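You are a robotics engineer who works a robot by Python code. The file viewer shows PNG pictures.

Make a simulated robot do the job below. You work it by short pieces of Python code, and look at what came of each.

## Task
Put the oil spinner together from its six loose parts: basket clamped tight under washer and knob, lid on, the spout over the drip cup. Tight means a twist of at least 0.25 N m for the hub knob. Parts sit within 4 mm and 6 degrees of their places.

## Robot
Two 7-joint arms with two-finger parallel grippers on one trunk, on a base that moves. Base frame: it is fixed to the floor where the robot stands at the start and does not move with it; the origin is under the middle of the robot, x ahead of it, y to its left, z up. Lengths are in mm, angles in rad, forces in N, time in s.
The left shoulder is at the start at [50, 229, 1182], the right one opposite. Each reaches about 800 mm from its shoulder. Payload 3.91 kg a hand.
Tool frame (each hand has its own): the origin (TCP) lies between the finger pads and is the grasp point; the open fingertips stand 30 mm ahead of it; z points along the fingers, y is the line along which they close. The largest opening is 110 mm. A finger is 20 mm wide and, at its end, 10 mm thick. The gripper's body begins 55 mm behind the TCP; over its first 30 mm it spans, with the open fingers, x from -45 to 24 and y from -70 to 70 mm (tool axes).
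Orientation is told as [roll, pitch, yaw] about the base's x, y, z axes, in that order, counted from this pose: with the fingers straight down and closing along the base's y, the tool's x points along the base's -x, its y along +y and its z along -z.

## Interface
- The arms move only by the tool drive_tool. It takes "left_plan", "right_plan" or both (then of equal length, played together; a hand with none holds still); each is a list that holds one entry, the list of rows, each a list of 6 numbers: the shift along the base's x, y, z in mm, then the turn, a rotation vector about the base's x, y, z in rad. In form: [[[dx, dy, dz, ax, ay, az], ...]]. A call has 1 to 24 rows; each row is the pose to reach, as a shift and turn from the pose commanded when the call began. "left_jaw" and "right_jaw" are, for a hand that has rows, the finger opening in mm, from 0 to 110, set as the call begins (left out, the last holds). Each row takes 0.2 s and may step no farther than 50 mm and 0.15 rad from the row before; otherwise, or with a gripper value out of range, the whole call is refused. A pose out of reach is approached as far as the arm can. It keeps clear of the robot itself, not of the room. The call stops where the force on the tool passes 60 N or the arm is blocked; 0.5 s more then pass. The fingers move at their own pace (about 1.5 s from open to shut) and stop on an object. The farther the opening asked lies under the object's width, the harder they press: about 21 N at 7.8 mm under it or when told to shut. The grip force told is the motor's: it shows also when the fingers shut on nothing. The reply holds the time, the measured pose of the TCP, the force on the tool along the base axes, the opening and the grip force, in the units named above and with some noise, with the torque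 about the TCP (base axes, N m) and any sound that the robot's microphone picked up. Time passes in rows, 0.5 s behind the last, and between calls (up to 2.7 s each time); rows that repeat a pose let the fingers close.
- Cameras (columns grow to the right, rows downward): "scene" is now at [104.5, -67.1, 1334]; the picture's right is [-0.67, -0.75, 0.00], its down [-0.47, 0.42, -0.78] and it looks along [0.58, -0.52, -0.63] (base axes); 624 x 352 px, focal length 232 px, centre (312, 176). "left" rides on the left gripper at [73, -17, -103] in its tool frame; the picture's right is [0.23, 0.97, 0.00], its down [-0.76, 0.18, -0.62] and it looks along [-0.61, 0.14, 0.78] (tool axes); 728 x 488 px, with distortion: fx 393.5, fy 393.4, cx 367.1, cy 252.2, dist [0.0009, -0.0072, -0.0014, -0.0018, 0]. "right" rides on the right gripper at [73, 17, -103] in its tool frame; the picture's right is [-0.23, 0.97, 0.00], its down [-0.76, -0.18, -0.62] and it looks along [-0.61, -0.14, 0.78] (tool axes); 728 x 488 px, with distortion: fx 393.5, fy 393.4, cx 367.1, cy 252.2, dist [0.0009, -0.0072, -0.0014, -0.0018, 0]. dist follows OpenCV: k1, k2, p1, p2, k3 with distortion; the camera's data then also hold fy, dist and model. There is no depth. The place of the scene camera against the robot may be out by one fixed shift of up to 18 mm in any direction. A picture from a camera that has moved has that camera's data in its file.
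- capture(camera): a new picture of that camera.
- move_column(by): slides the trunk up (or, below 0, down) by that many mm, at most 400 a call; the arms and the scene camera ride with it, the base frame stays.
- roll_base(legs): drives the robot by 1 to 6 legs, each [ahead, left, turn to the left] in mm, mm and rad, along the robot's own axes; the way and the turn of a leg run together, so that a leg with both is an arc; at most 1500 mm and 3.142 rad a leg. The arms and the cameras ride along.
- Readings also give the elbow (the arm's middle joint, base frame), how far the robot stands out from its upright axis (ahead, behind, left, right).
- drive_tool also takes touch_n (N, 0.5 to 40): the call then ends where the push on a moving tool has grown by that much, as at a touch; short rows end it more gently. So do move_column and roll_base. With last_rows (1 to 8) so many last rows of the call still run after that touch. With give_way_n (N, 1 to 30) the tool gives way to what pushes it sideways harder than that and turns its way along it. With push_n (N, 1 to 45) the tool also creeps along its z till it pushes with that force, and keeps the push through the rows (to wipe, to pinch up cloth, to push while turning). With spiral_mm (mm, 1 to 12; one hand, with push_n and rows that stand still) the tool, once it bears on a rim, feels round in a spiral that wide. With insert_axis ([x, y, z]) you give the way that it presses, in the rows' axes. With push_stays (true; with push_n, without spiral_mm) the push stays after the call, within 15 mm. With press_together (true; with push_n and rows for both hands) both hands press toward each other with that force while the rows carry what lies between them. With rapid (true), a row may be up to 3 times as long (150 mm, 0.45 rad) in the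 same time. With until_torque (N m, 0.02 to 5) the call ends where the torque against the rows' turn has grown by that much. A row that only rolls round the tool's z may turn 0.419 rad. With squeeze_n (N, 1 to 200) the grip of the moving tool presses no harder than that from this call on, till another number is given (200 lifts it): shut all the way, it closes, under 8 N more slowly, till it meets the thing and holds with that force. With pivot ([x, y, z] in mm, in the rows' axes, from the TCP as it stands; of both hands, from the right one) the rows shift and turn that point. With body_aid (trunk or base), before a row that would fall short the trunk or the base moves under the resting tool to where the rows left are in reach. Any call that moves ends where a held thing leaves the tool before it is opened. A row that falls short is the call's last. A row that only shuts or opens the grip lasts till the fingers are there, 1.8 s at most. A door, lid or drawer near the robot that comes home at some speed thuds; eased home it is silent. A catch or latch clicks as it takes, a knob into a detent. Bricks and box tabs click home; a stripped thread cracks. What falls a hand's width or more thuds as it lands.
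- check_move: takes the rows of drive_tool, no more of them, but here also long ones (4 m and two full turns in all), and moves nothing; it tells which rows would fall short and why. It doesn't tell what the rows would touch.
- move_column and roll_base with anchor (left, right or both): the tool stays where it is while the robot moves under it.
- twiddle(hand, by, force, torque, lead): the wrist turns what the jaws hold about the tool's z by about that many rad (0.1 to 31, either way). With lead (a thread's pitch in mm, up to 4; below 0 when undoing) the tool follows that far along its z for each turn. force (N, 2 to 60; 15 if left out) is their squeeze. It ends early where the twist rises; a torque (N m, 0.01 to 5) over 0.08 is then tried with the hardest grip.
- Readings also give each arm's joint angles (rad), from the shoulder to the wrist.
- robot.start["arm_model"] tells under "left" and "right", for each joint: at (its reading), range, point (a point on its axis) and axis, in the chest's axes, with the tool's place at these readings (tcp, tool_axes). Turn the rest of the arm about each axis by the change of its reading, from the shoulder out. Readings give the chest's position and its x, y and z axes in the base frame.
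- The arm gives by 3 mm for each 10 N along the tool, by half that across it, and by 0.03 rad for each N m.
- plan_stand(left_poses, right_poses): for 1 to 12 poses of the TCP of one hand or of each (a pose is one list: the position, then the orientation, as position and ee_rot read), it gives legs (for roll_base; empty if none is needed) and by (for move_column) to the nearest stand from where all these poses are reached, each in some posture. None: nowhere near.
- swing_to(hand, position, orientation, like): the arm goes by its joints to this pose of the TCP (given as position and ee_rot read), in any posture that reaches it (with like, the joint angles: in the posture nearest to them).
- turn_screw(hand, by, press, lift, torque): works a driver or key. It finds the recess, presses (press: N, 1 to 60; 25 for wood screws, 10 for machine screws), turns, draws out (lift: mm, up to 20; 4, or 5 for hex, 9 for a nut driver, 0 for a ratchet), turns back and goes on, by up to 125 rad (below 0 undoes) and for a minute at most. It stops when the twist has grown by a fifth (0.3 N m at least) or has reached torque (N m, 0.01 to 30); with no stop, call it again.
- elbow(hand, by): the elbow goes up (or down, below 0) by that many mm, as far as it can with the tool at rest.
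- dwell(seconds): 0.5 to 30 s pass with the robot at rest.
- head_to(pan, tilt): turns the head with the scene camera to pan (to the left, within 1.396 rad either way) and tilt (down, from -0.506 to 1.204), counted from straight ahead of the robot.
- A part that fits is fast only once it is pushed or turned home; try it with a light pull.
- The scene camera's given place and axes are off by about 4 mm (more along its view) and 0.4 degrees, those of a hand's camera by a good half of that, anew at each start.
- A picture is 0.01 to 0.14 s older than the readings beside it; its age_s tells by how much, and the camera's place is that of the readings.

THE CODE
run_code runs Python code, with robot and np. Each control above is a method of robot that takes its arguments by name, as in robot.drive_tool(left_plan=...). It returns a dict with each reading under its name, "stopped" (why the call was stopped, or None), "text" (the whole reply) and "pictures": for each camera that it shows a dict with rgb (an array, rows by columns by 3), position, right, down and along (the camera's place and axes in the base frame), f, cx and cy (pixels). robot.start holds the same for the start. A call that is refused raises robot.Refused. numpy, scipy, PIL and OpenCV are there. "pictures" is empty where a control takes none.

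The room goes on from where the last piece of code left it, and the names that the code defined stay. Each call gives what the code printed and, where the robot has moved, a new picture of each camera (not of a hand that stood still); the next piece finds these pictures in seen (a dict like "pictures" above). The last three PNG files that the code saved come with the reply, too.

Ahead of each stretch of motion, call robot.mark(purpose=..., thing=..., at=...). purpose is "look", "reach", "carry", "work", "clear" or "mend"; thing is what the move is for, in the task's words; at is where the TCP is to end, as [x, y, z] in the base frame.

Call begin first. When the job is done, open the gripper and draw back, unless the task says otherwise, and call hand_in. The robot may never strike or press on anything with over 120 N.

Request:
begin()

```text
The code runs in /workdir/runs/start0.
clock: 0.0
left_position: [349.2, -51.5, 1206.8]
left_ee_rot: [-0.001, -0.001, 0.0]
left_force: [-0.3, 0.5, 1.1]
left_wrist_torque: [0.02, -0.03, 0.0]
left_grip_width: 110.0
left_gripper_force: 0.0
left_joint angles: [1.974, 0.086, -1.316, 1.557, -1.157, 1.843, -1.559]
left_elbow: [331.4, 236.2, 1307.8]
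right_position: [133.5, -480.7, 1147.6]
right_ee_rot: [0.001, 0.0, 0.001]
right_force: [-0.1, 0.9, -0.5]
right_wrist_torque: [-0.01, 0.02, 0.01]
right_grip_width: 110.0
right_gripper_force: 0.1
right_joint angles: [1.957, 0.033, 1.141, 2.222, 1.016, 1.641, 0.78]
right_elbow: [331.1, -260.5, 1305.8]
trunk travel left (down, up): [-402.0, 101.0]
robot x, y, heading: [1.0, 0.9, -0.001]
stands out: [406.0, 295.0, 295.0, 550.0]
chest position: [0.4, -0.7, 1181.9]
chest axes: [[1.0, 0.0, 0.0], [0.0, 1.0, 0.0], [0.0, 0.0, 1.0]]
head pan, tilt: [-0.728, 0.679]
at 0 s; pictures: scene, right, left
```

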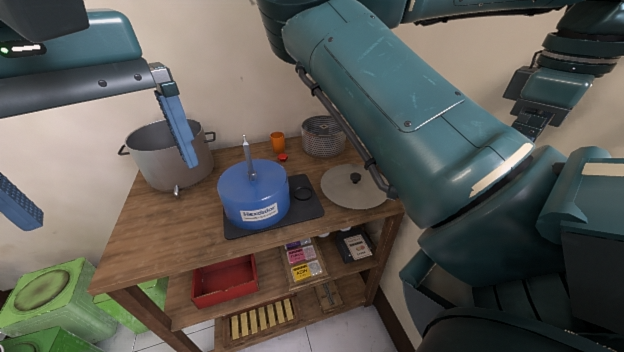

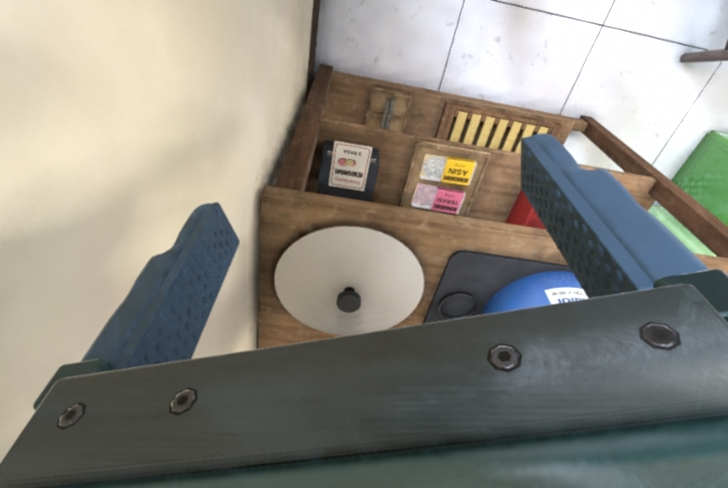

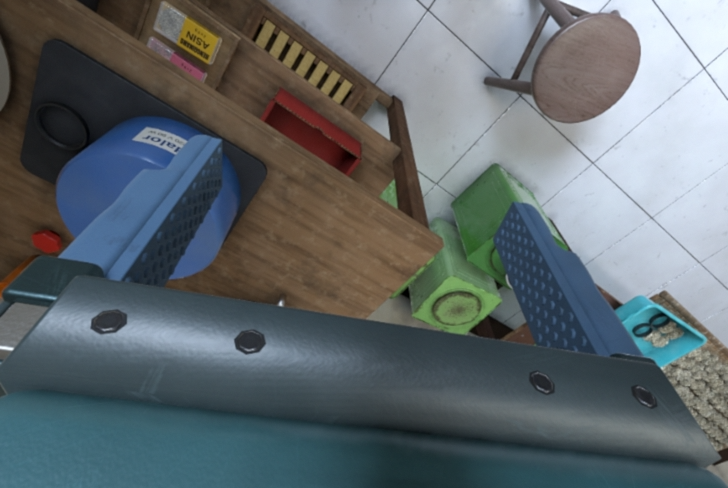

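```python
from PIL import Image
import cv2
print(robot.start.keys())
P=robot.start['pictures']
for k,v in P.items():
    print(k,{a:(b if a!='rgb' else b.shape) for a,b in v.items()})
def crop(p,box,s,name):
    im=Image.fromarray(p['rgb'] if isinstance(p,dict) else p).crop(box)
    im=im.resize((int(im.width*s),int(im.height*s)),Image.LANCZOS); im.save(name)
crop(P['scene'],(100,100,420,260),5,'a.png')
print(robot.start['arm_model'])
print([m for m in dir(robot) if not m.startswith('_')])
```

```text
dict_keys(['stopped', 'text', 'clock', 'left_position', 'left_ee_rot', 'left_force', 'left_wrist_torque', 'left_grip_width', 'left_gripper_force', 'left_joint angles', 'left_elbow', 'right_position', 'right_ee_rot', 'right_force', 'right_wrist_torque', 'right_grip_width', 'right_gripper_force', 'right_joint angles', 'right_elbow', 'trunk travel left (down, up)', 'robot x, y, heading', 'stands out', 'chest position', 'chest axes', 'head pan, tilt', 'pictures', 'arm_model'])
scene {'position': array([ 104.5,  -67.1, 1334. ]), 'right': array([-0.6655, -0.7464,  0.    ]), 'down': array([-0.4685,  0.4178, -0.7784]), 'along': array([ 0.581 , -0.5181, -0.6277]), 'f': 232.3, 'cx': 312.0, 'cy': 176.0, 'age_s': 0.04, 'rgb': (352, 624, 3)}
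right {'position': array([  60.9, -463.7, 1251. ]), 'right': array([0.2271, 0.9738, 0.0019]), 'down': array([ 0.7619, -0.1789,  0.6225]), 'along': array([ 0.6066, -0.1399, -0.7826]), 'f': 393.5, 'cx': 367.1, 'cy': 252.2, 'fy': 393.4, 'dist': array([ 0.0009, -0.0072, -0.0014, -0.0018,  0.    ]), 'model': 'radial', 'age_s': 0.036, 'rgb': (488, 728, 3)}
left {'position': array([ 275.8,  -68. , 1309.2]), 'right': array([-0.2296,  0.9733,  0.0012]), 'down': array([0.7619, 0.1789, 0.6225]), 'along': array([ 0.6056,  0.1439, -0.7826]), 'f': 393.5, 'cx': 367.1, 'cy': 252.2, 'fy': 393.4, 'dist': array([ 0.0009, -0.0072, -0.0014, -0.0018,  0.    ]), 'model': 'radial', 'age_s': 0.023, 'rgb': (488, 728, 3)}
{'left': {'at': [1.97379, 0.08535, -1.31633, 1.55753, -1.15698, 1.84307, -1.55928], 'range': [[-1.15192, 2.96706], [-0.40143, 2.56563], [-2.56563, 2.56563], [0.03491, 2.51327], [-2.86234, 2.86234], [-2.00713, 2.00713], [-3.00197, 3.00197]], 'point': [[50.0, 164.6, 0.0], [50.0, 229.0, 0.0], [135.2, 236.9, 36.3], [333.7, 236.1, 126.4], [351.0, 145.6, 160.0], [348.8, -50.8, 214.9], [348.8, -50.8, 159.9]], 'axis': [[0.0, -1.0, 0.0], [-0.3923, 0.0, 0.9199], [-0.9165, -0.0852, -0.3908], [0.3993, -0.2508, -0.8818], [0.0107, 0.9631, -0.2691], [0.9999, -0.0111, 0.0], [0.0, 0.0002, 1.0]], 'slides': [False, False, False, False, False, False, False], 'tcp': [348.8, -50.9, 24.9], 'tool_axes': [[-1.0, -0.0004, 0.0], [-0.0004, 1.0, -0.0002], [0.0, -0.0002, -1.0]]}, 'right': {'at': [1.95617, 0.03368, 1.14197, 2.2225, 1.01613, 1.64009, 0.78103], 'range': [[-1.15192, 2.96706], [-0.40143, 2.56563], [-2.56563, 2.56563], [0.03491, 2.51327], [-2.86234, 2.86234], [-2.00713, 2.00713], [-3.00197, 3.00197]], 'point': [[50.0, -164.6, 0.0], [50.0, -229.0, 0.0], [136.1, -232.1, 34.9], [333.4, -257.6, 123.9],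 [277.9, -336.6, 141.1], [133.3, -479.8, 155.2], [133.3, -479.8, 100.2]], 'axis': [[0.0, -1.0, 0.0], [0.3758, 0.0, -0.9267], [0.9262, -0.0336, 0.3756], [0.3289, -0.4155, -0.848], [-0.7085, -0.7023, 0.0693], [0.704, -0.7102, 0.0001], [0.0, -0.0001, -1.0]], 'slides': [False, False, False, False, False, False, False], 'tcp': [133.4, -479.8, -34.8], 'tool_axes': [[-1.0, 0.0, 0.0], [0.0, 1.0, -0.0001], [0.0, -0.0001, -1.0]]}}
['Refused', 'start']
at 0 s; pictures: a.png
```

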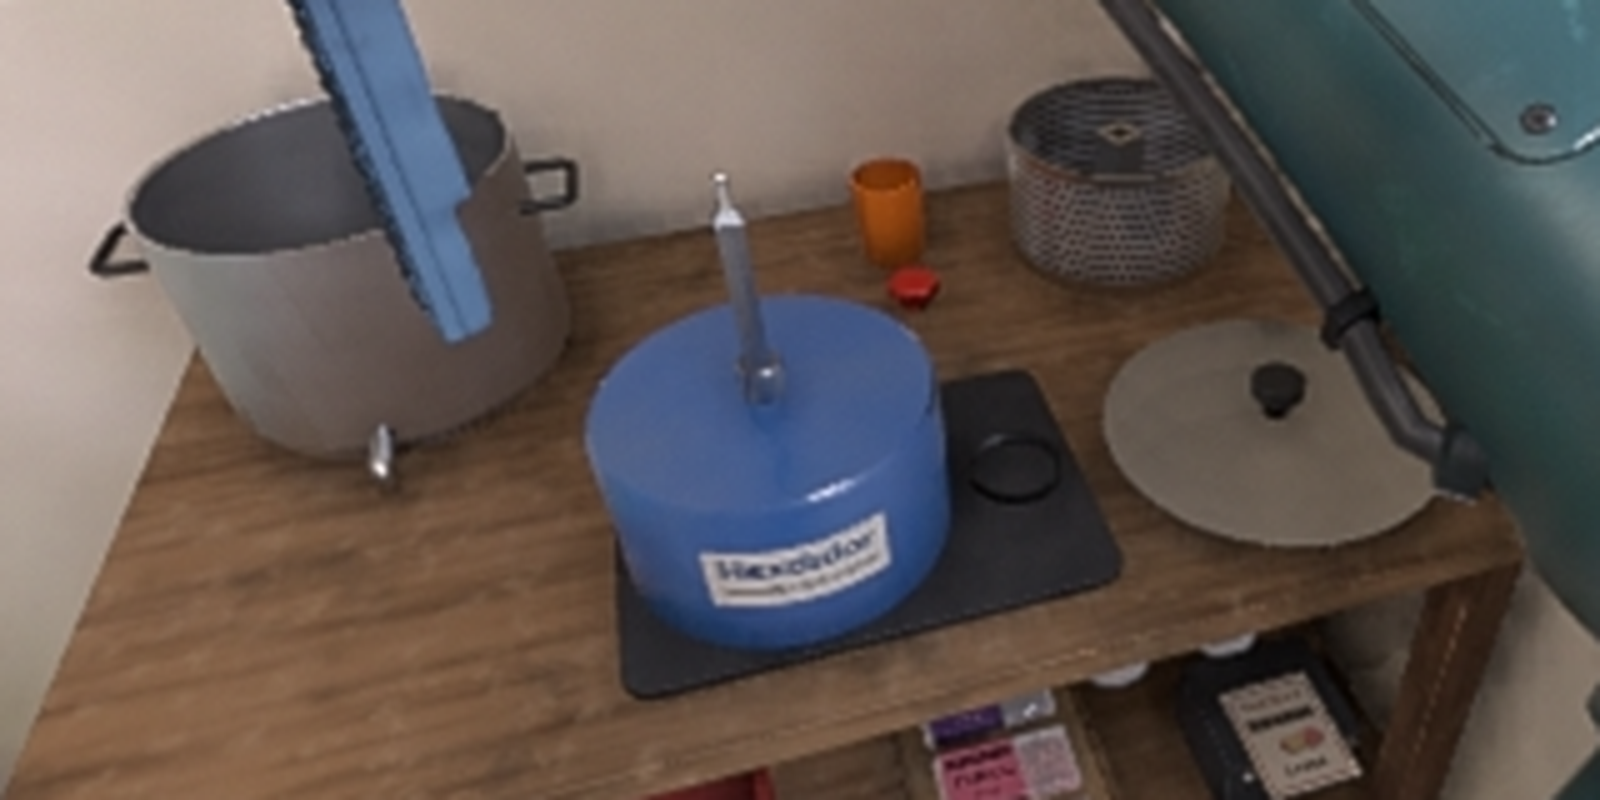

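```python
def ray(p,u,v):
    f=p['f']; fy=p.get('fy',f)
    if 'dist' in p:
        K=np.array([[f,0,p['cx']],[0,fy,p['cy']],[0,0,1.]])
        x,y=cv2.undistortPoints(np.array([[[u,v]]],float),K,np.array(p['dist'],float))[0,0]
    else:
        x=(u-p['cx'])/f; y=(v-p['cy'])/fy
    d=np.array(p['along'])+x*np.array(p['right'])+y*np.array(p['down'])
    return np.array(p['position'],float), d/np.linalg.norm(d)
def onz(p,u,v,z):
    o,d=ray(p,u,v); return o+d*(z-o[2])/d[2]
def proj(p,X):
    X=np.atleast_2d(np.array(X,float))-p['position']
    c=np.stack([X@p['right'],X@p['down'],X@p['along']],1)
    f=p['f']; fy=p.get('fy',f)
    K=np.array([[f,0,p['cx']],[0,fy,p['cy']],[0,0,1.]])
    uv,_=cv2.projectPoints(c,np.zeros(3),np.zeros(3),K,np.array(p.get('dist',np.zeros(5)),float))
    return uv[:,0,:]
def tri(*obs):
    A=np.zeros((3,3));b=np.zeros(3);R=[]
    for p,u,v in obs:
        o,d=ray(p,u,v);M=np.eye(3)-np.outer(d,d);A+=M;b+=M@o;R.append((o,M))
    X=np.linalg.solve(A,b)
    return X.round(1),[round(float(np.linalg.norm(M@(X-o))),1) for o,M in R]
np.set_printoptions(suppress=True,precision=3)
crop(P['left'],(0,0,460,330),3,'b.png')
crop(P['right'],(240,160,680,360),3.5,'c.png')
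S=P['scene'];L=P['left'];R_=P['right']
print('ring',tri((S,100+1015/5,100+467/5),(L,62,126),(R_,456,304)))
print('knob',tri((S,100+913/5,100+282/5),(L,47,240)))
print('lidknob',tri((S,100+1278/5,100+382/5),(R_,349,300)))
print('corner',tri((S,87,291),(L,443,241)))
print('corner',tri((S,404,208),(R_,264,187)))
```

```text
ring (array([ 561.4, -426.6,  787.7]), [5.2, 4.6, 1.1])
knob (array([ 772.5, -495.5,  796.1]), [8.3, 8.3])
lidknob (array([ 462.3, -584. ,  839.2]), [0.2, 0.2])
corner (array([607.1, 136.9, 819.8]), [4.6, 4.6])
corner (array([ 305.5, -674.2,  742.3]), [2.5, 2.5])
at 0 s; pictures: b.png, c.png
```

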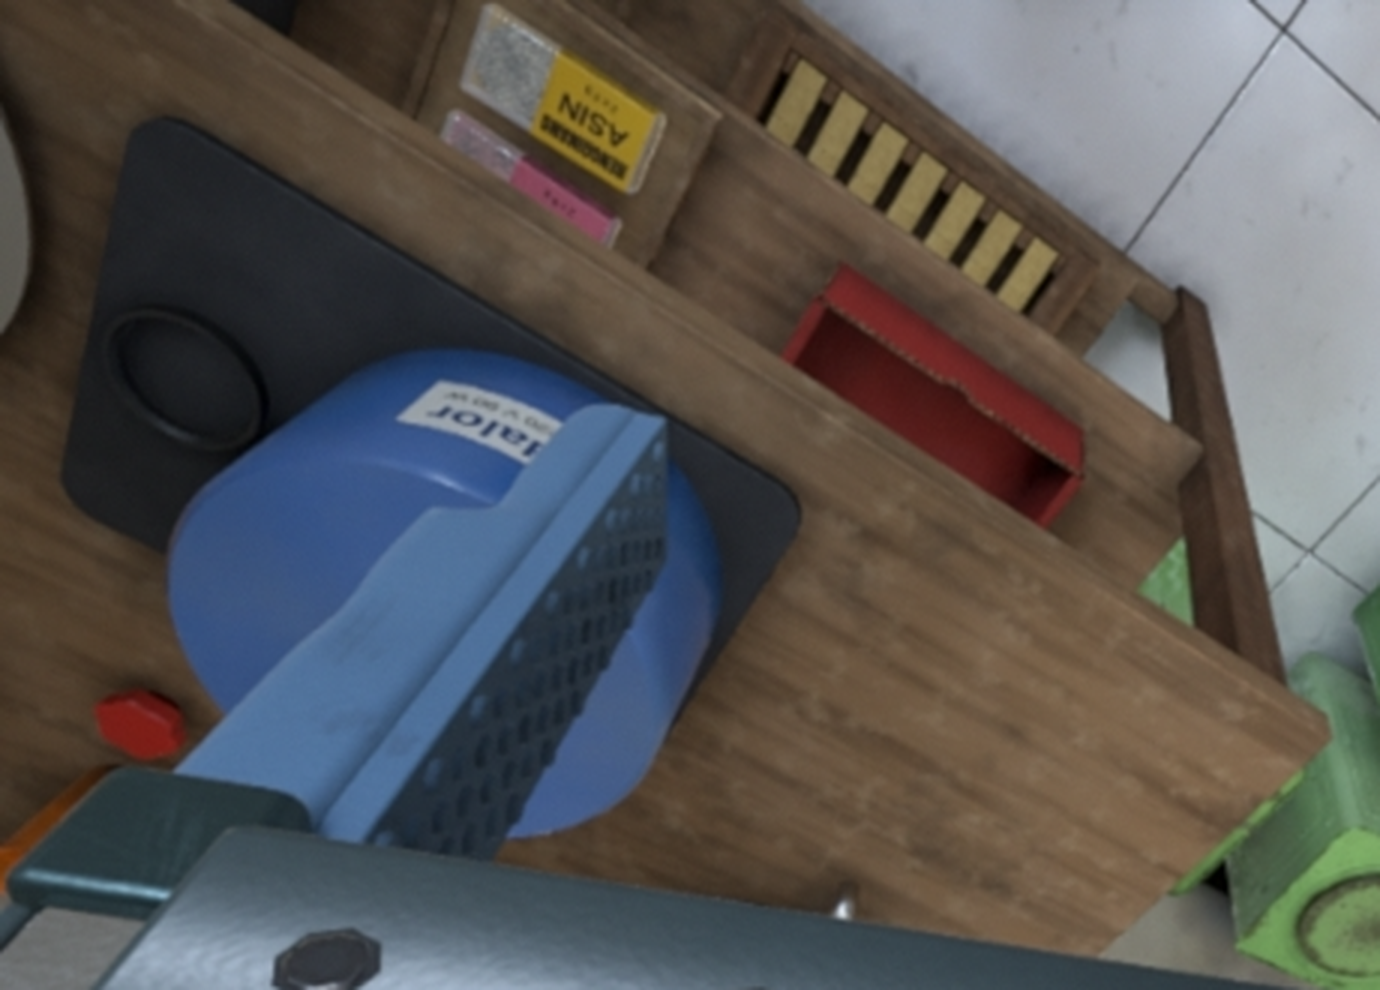

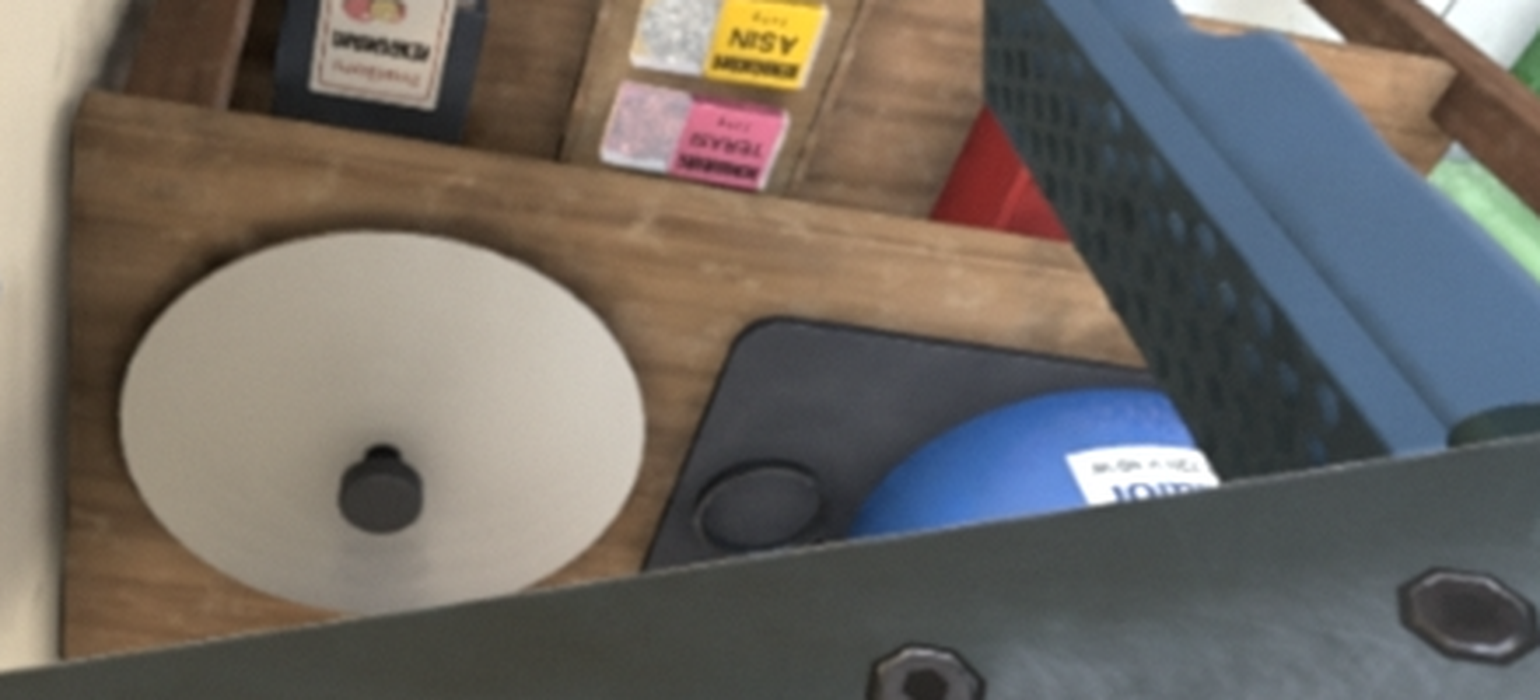

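```python
print('ring LR',tri((L,188/3,376/3),(R_,240+760/3.5,160+505/3.5)))
print('matcorner LR',tri((L,150/3,122/3),(R_,240+760/3.5,160+320/3.5)))
print('matcorner LRS',tri((L,150/3,122/3),(R_,240+760/3.5,160+320/3.5),(S,100+1118/5,100+578/5)))
print('label LRS',tri((L,398/3,421/3),(S,100+886/5,100+513/5)))
print('label LRS',tri((L,441/3,381/3),(R_,240+1068/3.5,160+455/3.5),(S,100+890/5,100+566/5)))
for z in (770,785):
  print(z)
  for n,(p,u,v) in dict(FL_S=(S,87,291),FL_L=(L,443,241),FR_S=(S,404,208),FR_R=(R_,264,187),back1=(S,214,150),back2=(S,300,137),left1=(S,139,170),
     knob=(S,282.6,158),cup=(S,278.6,151),basketfront=(S,324,157.5),lid=(R_,349,280),potfront=(S,165,192),spout=(S,177,197),ring=(L,62.6,125.3),ringS=(S,303,193.4),ringR=(R_,457,304.3)).items():
    print(n,onz(p,u,v,z).round(0))
```

```text
ring LR (array([ 563.9, -423.4,  785.7]), [1.8, 1.8])
matcorner LR (array([ 454.8, -414. ,  782.5]), [0.7, 0.7])
matcorner LRS (array([ 450.2, -415.4,  783.8]), [5.0, 2.4, 7.1])
label LRS (array([ 532.8, -308.4,  842.4]), [4.1, 4.1])
label LRS (array([ 517.8, -296.4,  825.1]), [3.5, 3.6, 5.1])
770
FL_S [658. 162. 770.]
FL_L [639. 152. 770.]
FR_S [ 299. -647.  770.]
FR_R [ 290. -662.  770.]
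back1 [1058. -328.  770.]
back2 [ 892. -691.  770.]
left1 [1115.  -42.  770.]
knob [ 802. -520.  770.]
cup [ 858. -540.  770.]
basketfront [ 687. -655.  770.]
lid [ 484. -592.  770.]
potfront [907. -81. 770.]
spout [ 852. -105.  770.]
ring [ 571. -433.  770.]
ringS [ 575. -444.  770.]
ringR [ 583. -423.  770.]
785
FL_S [643. 156. 785.]
FL_L [629. 146. 785.]
FR_S [ 293. -632.  785.]
FR_R [ 282. -656.  785.]
back1 [1033. -321.  785.]
back2 [ 871. -674.  785.]
left1 [1088.  -43.  785.]
knob [ 783. -508.  785.]
cup [ 838. -527.  785.]
basketfront [ 671. -640.  785.]
lid [ 471. -588.  785.]
potfront [886. -81. 785.]
spout [ 832. -104.  785.]
ring [ 563. -422.  785.]
ringS [ 562. -434.  785.]
ringR [ 567. -424.  785.]
at 0 s; pictures: none, as the robot has not moved
```

```python
from scipy.optimize import least_squares
from scipy.spatial.transform import Rotation as Rot
from PIL import ImageDraw
TH=-0.406
A=np.array([np.cos(TH),np.sin(TH),0]);B=np.array([-np.sin(TH),np.cos(TH),0]);Z=np.array([0,0,1.])
def ab(X): X=np.array(X,float); return np.array([X@A,X@B,X[2]])
def W(a,b,z): return a*A+b*B+z*Z
def circ_on_z(p,pts,z):
    X=np.array([onz(p,u,v,z) for u,v in pts])
    r=least_squares(lambda q:np.hypot(X[:,0]-q[0],X[:,1]-q[1])-q[2],[*X[:,:2].mean(0),50])
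    return r.x,np.abs(r.fun).max()
c5=lambda l:[(100+u/5-0.5,100+v/5-0.5) for u,v in l]
potrim=c5([(128,215),(160,165),(230,120),(300,101),(440,92),(490,108),(508,135),(495,172),(380,232),(280,252),(200,254),(150,240)])
potbot=c5([(245,428),(300,455),(350,456),(450,432),(520,395),(560,355),(570,320)])
basetop=c5([(587,430),(610,370),(680,320),(800,293),(880,310),(930,365),(930,420),(880,470),(820,497),(720,510),(640,495)])
basebot=c5([(630,590),(680,632),(760,650),(850,632),(910,590),(945,535)])
baskrim=c5([(1007,135),(1030,98),(1100,78),(1140,78),(1030,162),(1100,180),(1180,178)])
baskbot=c5([(1015,245),(1050,275),(1120,290),(1180,278),(1220,245)])
for n,pts,zs in [('potbot',potbot,[780]),('potrim',potrim,[920,940,950,960,980]),('basebot',basebot,[783]),('basetop',basetop,[880,890,900,910]),('baskbot',baskbot,[780]),('baskrim',baskrim,[860,880,890,900])]:
    for z in zs:
        q,e=circ_on_z(S,pts,z); print(n,z,ab([q[0],q[1],z]).round(0),round(q[2],1),round(e,1))
for z in (1000,1020,1040): print('tip',ab(onz(S,*c5([(720,175)])[0],z)))
for z in (920,940): print('handles',ab(onz(S,*c5([(105,250)])[0],z)),ab(onz(S,*c5([(572,180)])[0],z)))
print('spout',ab(onz(S,*c5([(385,485)])[0],785)))
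for z in (850,860): print('cuptop',ab(onz(S,*c5([(886,177)])[0],z)))
print('cupbot',ab(onz(S,*c5([(893,266)])[0],780)))
print('wall floor',ab(onz(R_,318,10,0)),ab(onz(R_,314,64,0)),ab(onz(S,385,325,0)),ab(onz(S,399,350,0)))
```

```text
potbot 780 [974. 238. 780.] 120.9 1.3
potrim 920 [1028.  252.  920.] 126.8 5.2
potrim 940 [985. 238. 940.] 120.7 5.0
potrim 950 [963. 232. 950.] 117.7 4.9
potrim 960 [941. 225. 960.] 114.6 4.7
potrim 980 [897. 212. 980.] 108.5 4.5
basebot 783 [689. -20. 783.] 104.5 1.3
basetop 880 [707. -23. 880.] 104.9 2.9
basetop 890 [694. -23. 890.] 102.6 2.8
basetop 900 [681. -23. 900.] 100.3 2.8
basetop 910 [668. -23. 910.] 98.0 2.7
baskbot 780 [ 967. -354.  780.] 94.4 1.2
baskrim 860 [1010. -373.  860.] 103.3 2.8
baskrim 880 [ 972. -358.  880.] 99.0 2.7
baskrim 890 [ 954. -351.  890.] 96.8 2.6
baskrim 900 [ 935. -343.  900.] 94.6 2.5
tip [ 763.739  -21.969 1000.   ]
tip [ 725.341  -21.874 1020.   ]
tip [ 686.944  -21.778 1040.   ]
handles [942.45  373.536 920.   ] [943.706  80.089 920.   ]
handles [902.839 354.507 940.   ] [904.034  75.236 940.   ]
spout [808.783 235.295 785.   ]
cuptop [1003.465 -156.252  850.   ]
cuptop [ 985.263 -153.445  860.   ]
cupbot [ 973.538 -149.433  780.   ]
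wall floor [ 411.93  -503.718    0.   ] [ 549.948 -501.932    0.   ] [ 426.693 -514.081    0.   ] [ 314.02  -519.334    0.   ]
at 0 s; pictures: none, as the robot has not moved
```

```python
robot.mark(purpose='look',thing='gap between base and table',at=[349,-51,1207])
r=robot.head_to(pan=-0.41,tilt=1.05)
print(r['text'])
S1=robot.capture(camera='scene')
print(S1.keys())
S1=S1['pictures']['scene'] if 'pictures' in S1 else S1
crop(S1,(0,0,624,352),2.5,'a.png')
```

```text
clock: 1.2
left_position: [349.2, -51.5, 1206.8]
left_ee_rot: [-0.001, -0.001, 0.0]
left_force: [-0.3, 0.3, 0.3]
left_wrist_torque: [-0.02, 0.01, 0.01]
left_grip_width: 110.0
left_gripper_force: 0.2
left_joint angles: [1.974, 0.086, -1.316, 1.557, -1.157, 1.843, -1.559]
left_elbow: [331.4, 236.2, 1307.8]
right_position: [133.5, -480.7, 1147.6]
right_ee_rot: [0.001, 0.0, 0.001]
right_force: [-1.4, -0.2, -0.2]
right_wrist_torque: [0.0, 0.0, -0.02]
right_grip_width: 110.0
right_gripper_force: 0.1
right_joint angles: [1.957, 0.033, 1.141, 2.222, 1.016, 1.641, 0.78]
right_elbow: [331.1, -260.5, 1305.8]
trunk travel left (down, up): [-402.0, 101.0]
robot x, y, heading: [1.0, 0.9, -0.001]
stands out: [406.0, 295.0, 295.0, 550.0]
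chest position: [0.4, -0.7, 1181.9]
chest axes: [[1.0, 0.0, 0.0], [0.0, 1.0, 0.0], [0.0, 0.0, 1.0]]
head pan, tilt: [-0.41, 1.051]
dict_keys(['stopped', 'text', 'taken', 'pictures'])
at 1 s; pictures: scene, a.png
```

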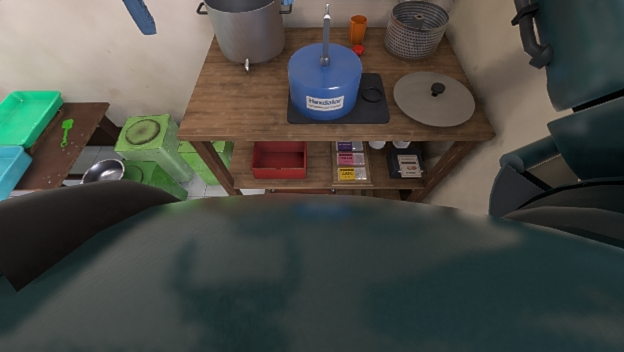

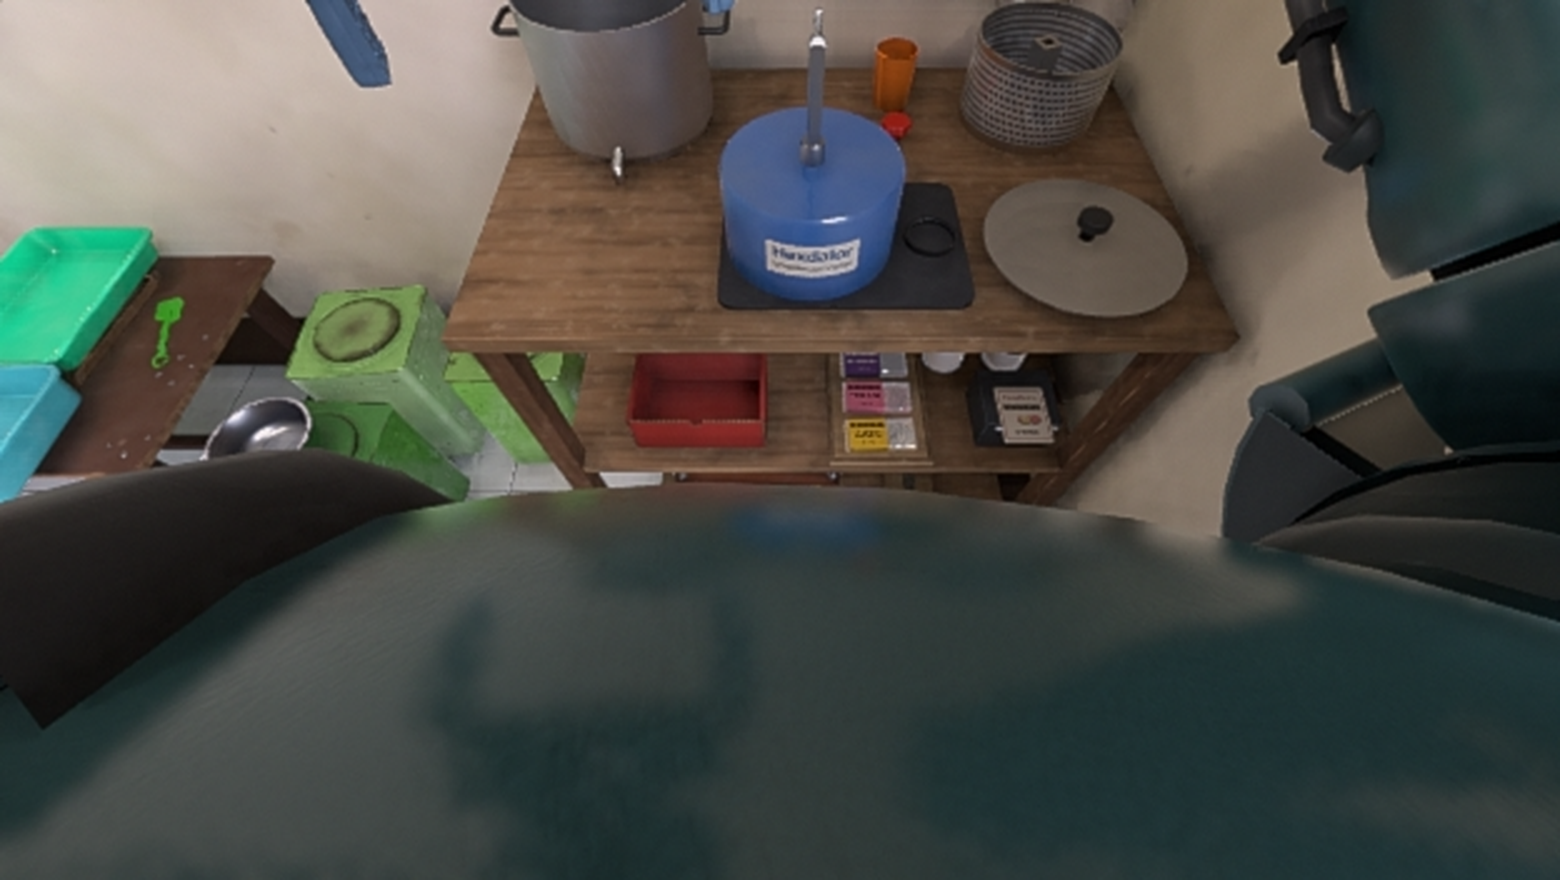

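```python
print({k:v for k,v in S1.items() if k!='rgb'})
for n,(u,v) in dict(FL=(446,339),FR=(1238,337),BL=(712,69),BR=(960,68),R=(1112,85),Lf=(537,88)).items():
    print(n,ab(onz(S1,u/2.5-.5,v/2.5-.5,780)).round(0))
for a,b,z in [(855,238,920),(900,238,920),(975,238,920),(1030,238,920),(900,-20,800),(965,-355,890)]:
    for h in ('left','right'):
        try:
            o=robot.plan_stand(**{h+'_poses':[[*W(a,b,z),0,0,TH]]})
            print(a,b,z,h,o['text'] if isinstance(o,dict) and 'text' in o else o)
        except Exception as e: print(a,b,z,h,'ERR',e)
```

```text
{'position': array([  99. ,  -30.3, 1300.7]), 'right': array([-0.399, -0.917,  0.   ]), 'down': array([-0.796,  0.346, -0.497]), 'along': array([ 0.456, -0.198, -0.868]), 'f': 232.3, 'cx': 312.0, 'cy': 176.0, 'age_s': 0.027}
FL [538. 395. 780.]
FR [ 538. -517.  780.]
BL [1103.  120.  780.]
BR [1104. -285.  780.]
R [1054. -520.  780.]
Lf [1049.  395.  780.]
855 238 920 left legs: [[225.0, 0.0, 0.0], [0.0, 0.0, -1.047]]
by: 0.0
855 238 920 right legs: [[225.0, 75.0, 0.0], [0.0, 0.0, 0.524]]
by: 0.0
900 238 920 left legs: [[225.0, -75.0, 0.0], [0.0, 0.0, -1.047]]
by: 0.0
900 238 920 right legs: [[225.0, 0.0, 0.0], [0.0, 0.0, 1.047]]
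by: 0.0
975 238 920 left legs: [[225.0, -75.0, 0.0], [0.0, 0.0, -1.571]]
by: 0.0
975 238 920 right legs: [[225.0, -75.0, 0.0], [0.0, 0.0, 1.047]]
by: 0.0
1030 238 920 left legs: None
by: None
1030 238 920 right legs: None
by: None
900 -20 800 left legs: [[225.0, -75.0, 0.0], [0.0, 0.0, -1.571]]
by: 0.0
900 -20 800 right legs: [[225.0, -75.0, 0.0], [0.0, 0.0, 0.524]]
by: 0.0
965 -355 890 left legs: [[150.0, -225.0, 0.0], [0.0, 0.0, -1.571]]
by: -100.0
965 -355 890 right legs: [[150.0, -225.0, 0.0], [0.0, 0.0, 0.524]]
by: -100.0
at 1 s; pictures: scene
```

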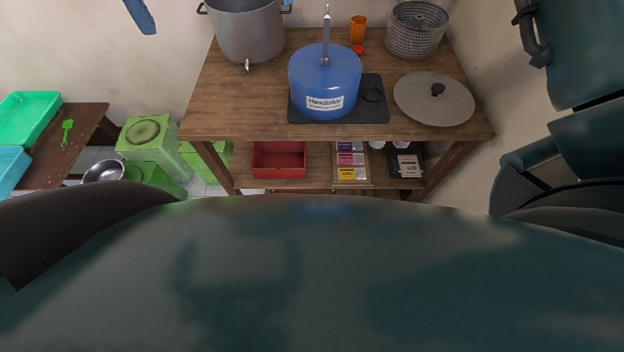

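```python
TH=-0.41
A=np.array([np.cos(TH),np.sin(TH),0]);B=np.array([-np.sin(TH),np.cos(TH),0])
def cap(c): return robot.capture(camera=c)['pictures'][c]
robot.mark(purpose='reach',thing='oil spinner parts on the table',at=[584,-51,1207])
r=robot.roll_base(legs=[[233,0,0]])
print(r['text'])
robot.mark(purpose='look',thing='washer',at=[584,-51,1207])
r=robot.head_to(pan=-0.5,tilt=0.72)
S2=cap('scene');L2=cap('left');R2=cap('right')
crop(S2,(130,60,530,300),4,'a.png')
```

```text
clock: 2.9
left_position: [590.2, -54.3, 1204.8]
left_ee_rot: [0.0, 0.004, -0.007]
left_force: [0.7, 0.0, 0.9]
left_wrist_torque: [0.0, 0.02, -0.01]
left_grip_width: 110.0
left_gripper_force: 0.0
left_joint angles: [1.974, 0.086, -1.316, 1.557, -1.157, 1.843, -1.56]
left_elbow: [574.7, 232.6, 1307.8]
right_position: [371.8, -481.3, 1146.7]
right_ee_rot: [-0.001, 0.005, -0.005]
right_force: [0.3, -0.4, -0.5]
right_wrist_torque: [0.02, 0.08, -0.02]
right_grip_width: 110.0
right_gripper_force: 0.0
right_joint angles: [1.955, 0.033, 1.141, 2.222, 1.016, 1.641, 0.782]
right_elbow: [572.8, -259.4, 1301.3]
trunk travel left (down, up): [-402.0, 101.0]
robot x, y, heading: [240.0, -1.2, -0.008]
stands out: [409.0, 295.0, 295.0, 550.0]
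chest position: [241.4, 0.4, 1181.8]
chest axes: [[1.0, -0.0061, -0.0029], [0.0061, 1.0, 0.0], [0.0029, 0.0, 1.0]]
head pan, tilt: [-0.41, 1.051]
at 4 s; pictures: scene, right, left, a.png
```

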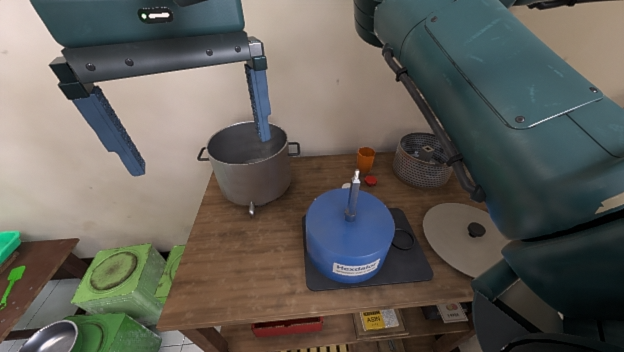

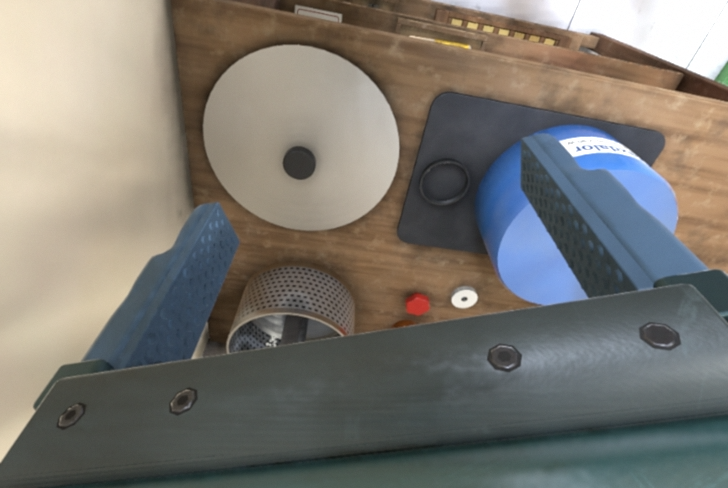

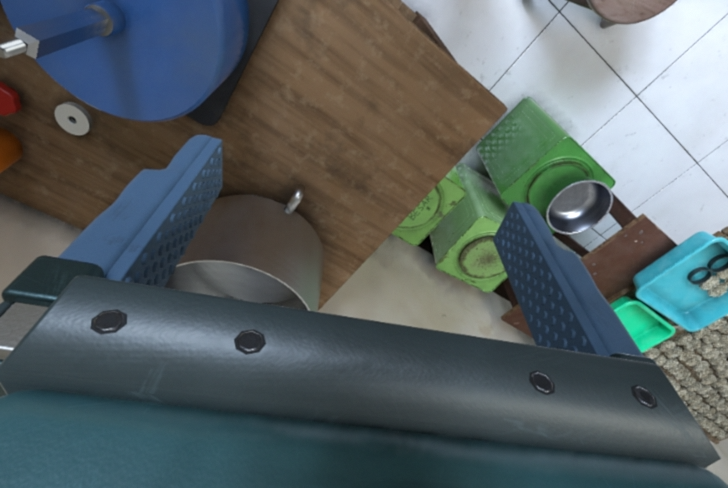

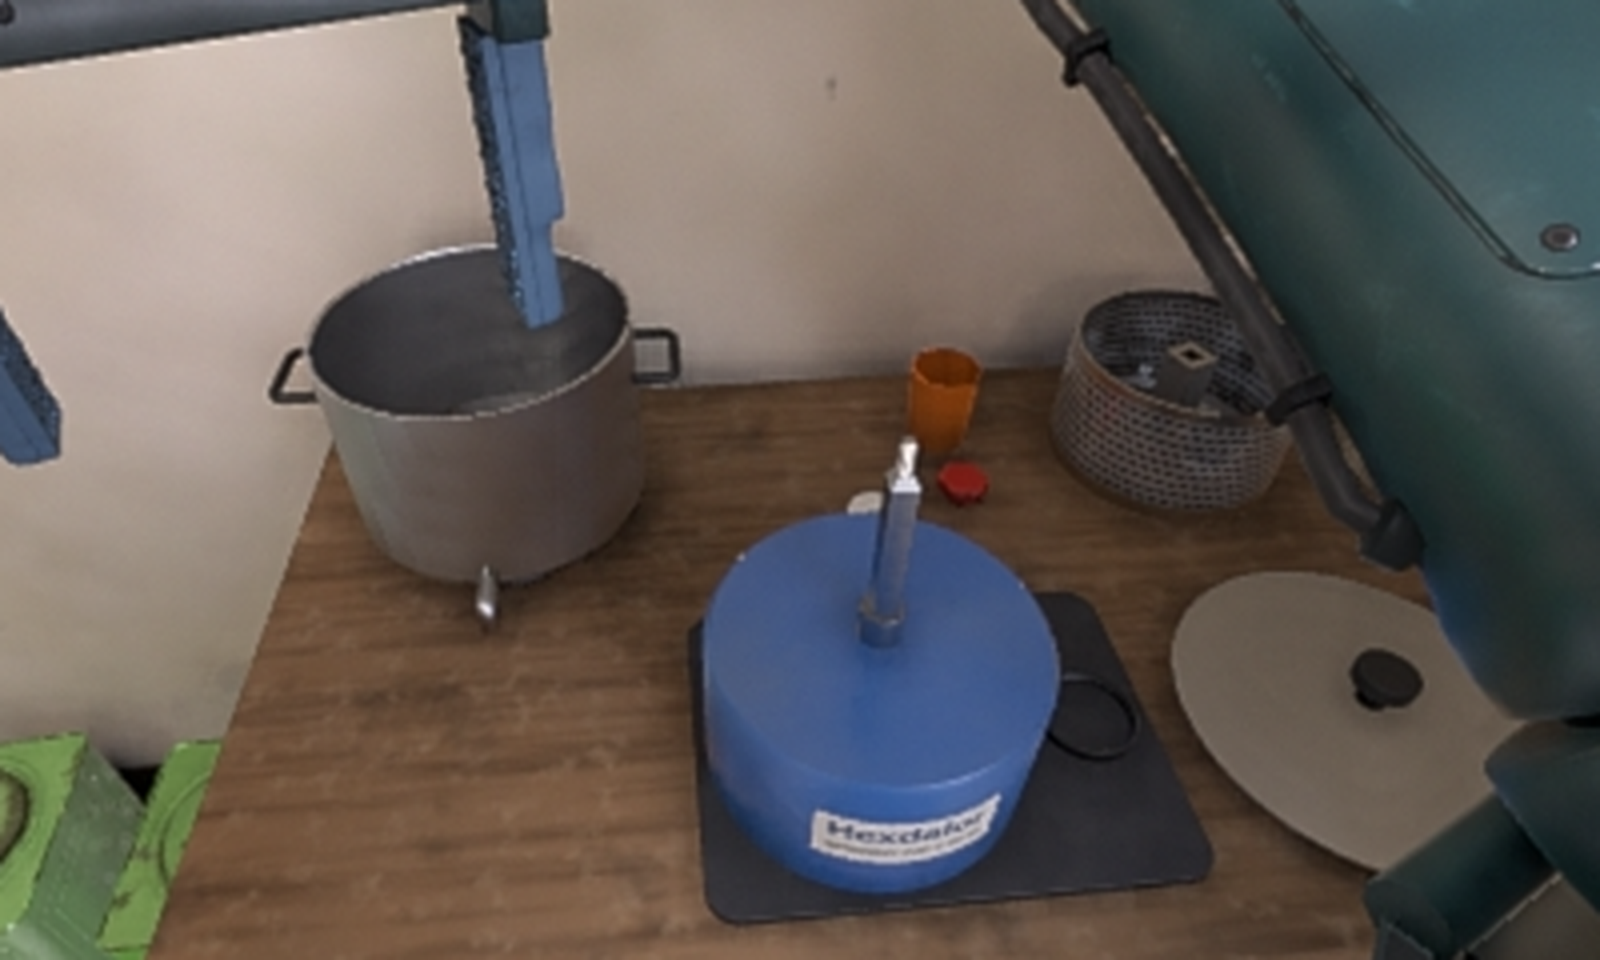

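```python
def capn(c,n=4):
    ps=[cap(c) for _ in range(n)]
    p=dict(ps[-1]); p['rgb']=np.mean([q['rgb'] for q in ps],0).round().astype(np.uint8)
    for k in ('position','right','down','along'): p[k]=np.mean([q[k] for q in ps],0)
    p['cam']=c
    return p
S2=capn('scene');L2=capn('left');R2=capn('right')
for p,c in ((S,'scene'),(S1,'scene'),(L,'left'),(R_,'right')): p['cam']=c
def zoom(p,box,s,name,pts=None,curves=None,step=10,gamma=1.0):
    x0,y0,x1,y1=box
    a=p['rgb']
    if gamma!=1: a=(255*(a/255.)**gamma).astype(np.uint8)
    im=Image.fromarray(a).crop(box).resize((int((x1-x0)*s),int((y1-y0)*s)),Image.BICUBIC)
    d=ImageDraw.Draw(im)
    T=lambda u,v:((u+.5-x0)*s,(v+.5-y0)*s)
    for u in range(-(-x0//step)*step,x1,step):
        x,_=T(u,0); d.line([(x,0),(x,8)],fill='yellow'); d.text((x+2,8),str(u),fill='yellow')
    for v in range(-(-y0//step)*step,y1,step):
        _,y=T(0,v); d.line([(0,y),(8,y)],fill='yellow'); d.text((10,y-5),str(v),fill='yellow')
    for c in curves or []:
        for u,v in proj(p,c):
            x,y=T(u,v)
            if abs(x)<1e5 and abs(y)<1e5: d.ellipse([x-1,y-1,x+1,y+1],fill='lime')
    if pts is not None:
        for u,v in pts:
            x,y=T(u,v); d.ellipse([x-2,y-2,x+2,y+2],fill='magenta')
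    if name: im.save(name)
    return im
zoom(L2,(0,0,160,180),7,'a.png',gamma=.8)
zoom(R2,(210,240,510,360),5.5,'b.png',gamma=.8)
zoom(L2,(160,170,340,320),7,'c.png',gamma=.8)
print(S2['position'],L2['position'],R2['position'])
```

```text
[ 353.8  -48.5 1329.7] [ 513.5  -69.3 1309.9] [ 297.2 -464.7 1250. ]
at 4 s; pictures: a.png, b.png, c.png
```

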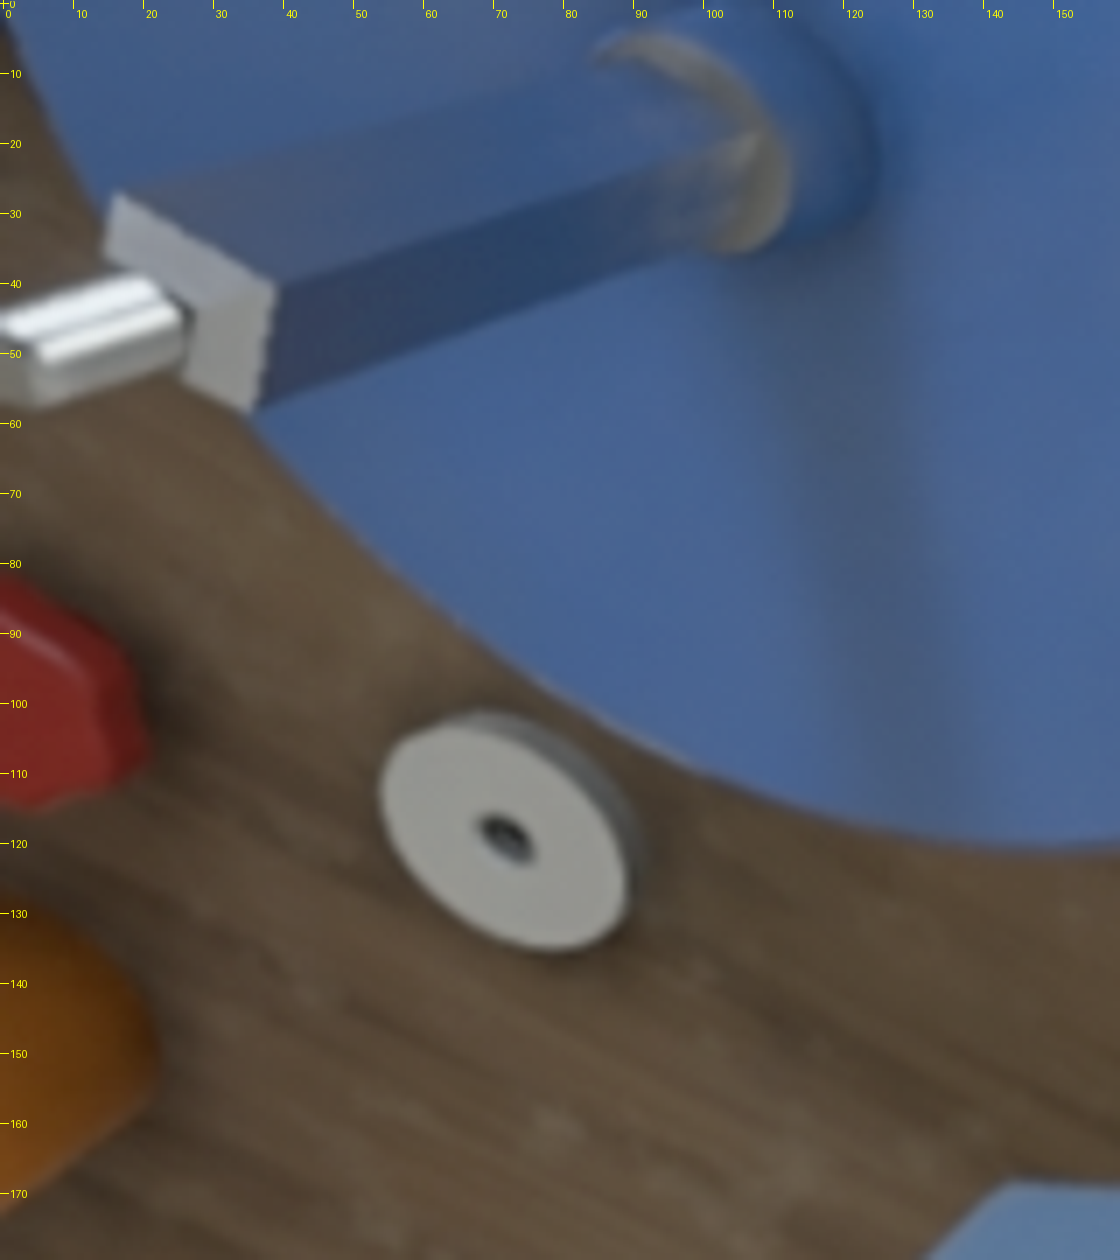

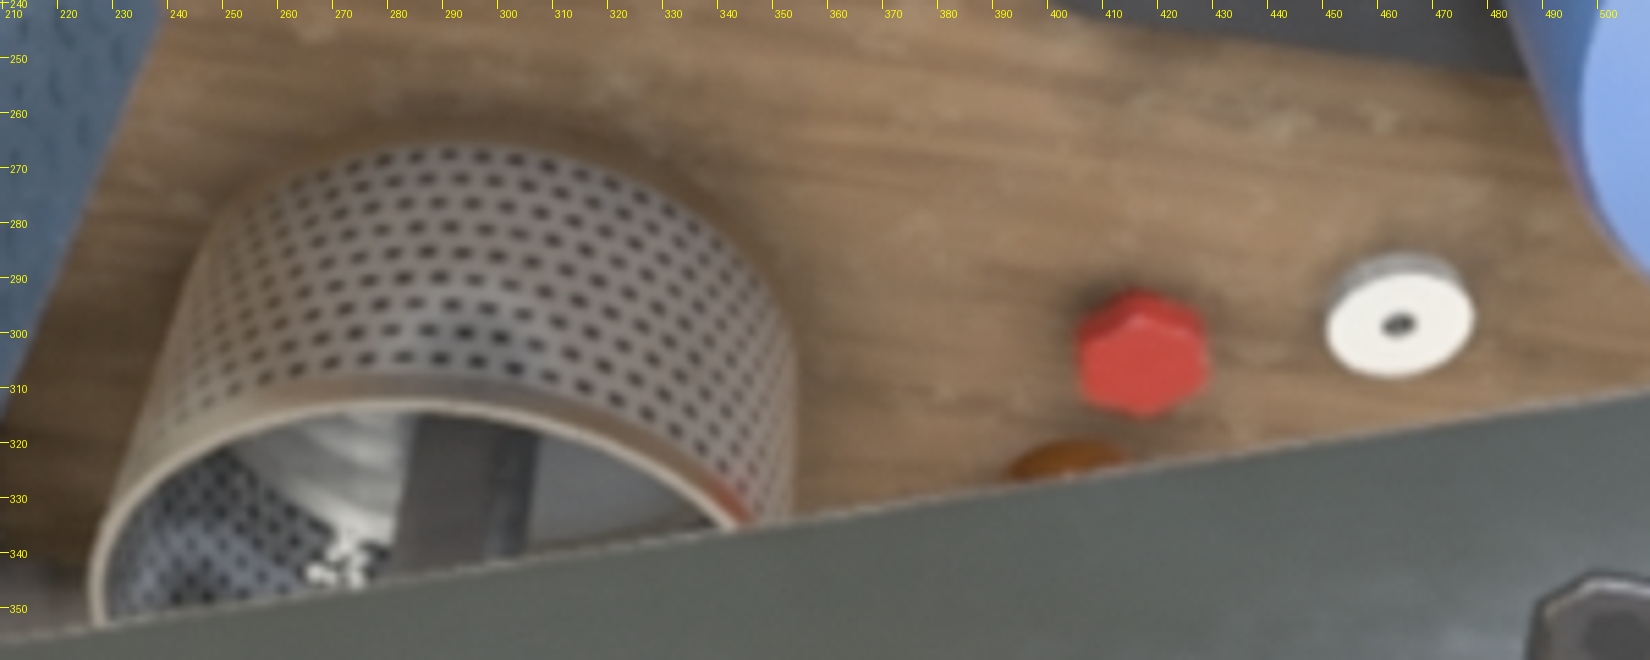

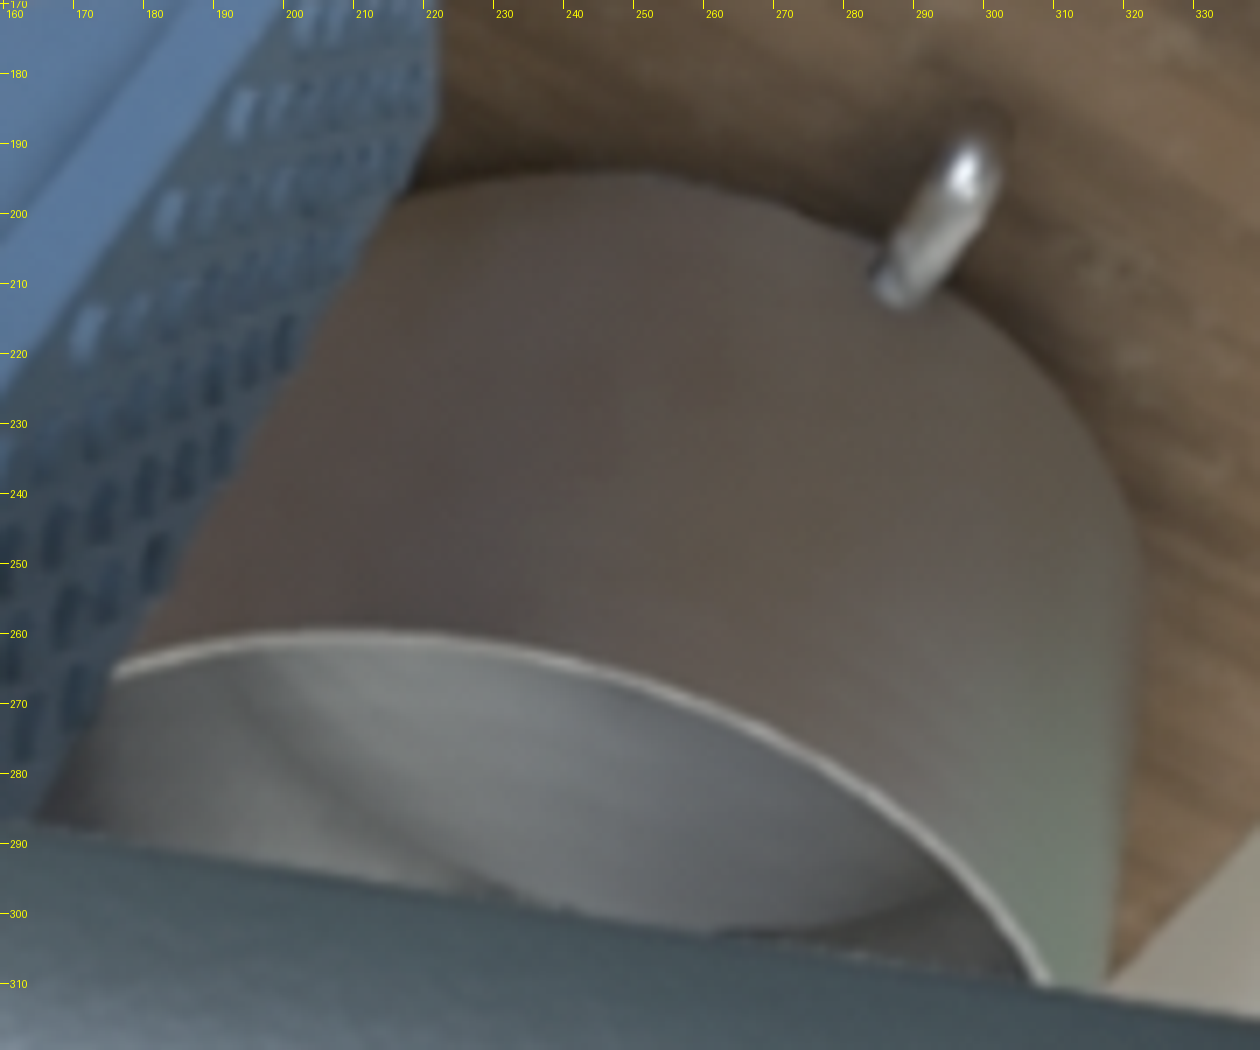

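```python
X,e=tri((L2,71.5,118.8),(R2,463.9,298.5));print('washer',X,ab(X),e)
c4=lambda l:[(130+u/4-0.5,60+v/4-0.5) for u,v in l]
X,e=tri((S2,*c4([(963,479)])[0]),(R2,417.3,306));print('knob',X,ab(X),e)
X,e=tri((S2,*c4([(1387,676)])[0]),(R2,299,163),(R_,348.5,300.5));print('lidknob',X,ab(X),e)
X,e=tri((S2,*c4([(487,606)])[0]),(L2,297.5,194));print('spout',X,ab(X),e)
X,e=tri((S2,*c4([(906,476)])[0]),(L2,20,45.5));print('studbase',X,ab(X),e)
def circle(c,r,n=90,a0=0,a1=2*np.pi,R=None):
    t=np.linspace(a0,a1,n); v=r*(np.outer(np.cos(t),A)+np.outer(np.sin(t),B))
    if R is not None: v=v@R.T
    return np.array(c)+v
M=dict(potbot=(975,238,780,120),potrim=(975,238,945,120),basebot=(688,-18,783,104),basetop=(688,-18,895,104),ring=(686,-163,787,33),
 baskbot=(965,-350,780,95),baskrim=(965,-350,885,96),lid=(665,-352,790,120),washer=(888,-72,788,23),cuptop=(997,-150,852,28))
cur=[circle(W(*m[:3]),m[3]) for m in M.values()]
zoom(S2,(180,100,520,300),5,'a.png',curves=cur,step=20)
zoom(L2,(0,0,360,320),4,'b.png',curves=cur,step=20,gamma=.8)
zoom(R2,(180,20,700,360),3,'c.png',curves=cur,step=20)
```

```text
washer [ 789.6 -415.5  784.3] [889.781 -66.322 784.3  ] [2.5, 2.5]
knob [ 760.3 -493.1  813.7] [ 893.841 -149.17   813.7  ] [0.6, 0.6]
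lidknob [ 466.3 -585.3  839.5] [ 660.959 -350.919  839.5  ] [3.5, 5.8, 2.6]
spout [ 813.2 -103.6  819.4] [787.099 229.135 819.4  ] [1.4, 1.4]
studbase [ 625.9 -299.9 1002.3] [ 693.569  -25.555 1002.3  ] [4.5, 4.5]
at 4 s; pictures: a.png, b.png, c.png
```

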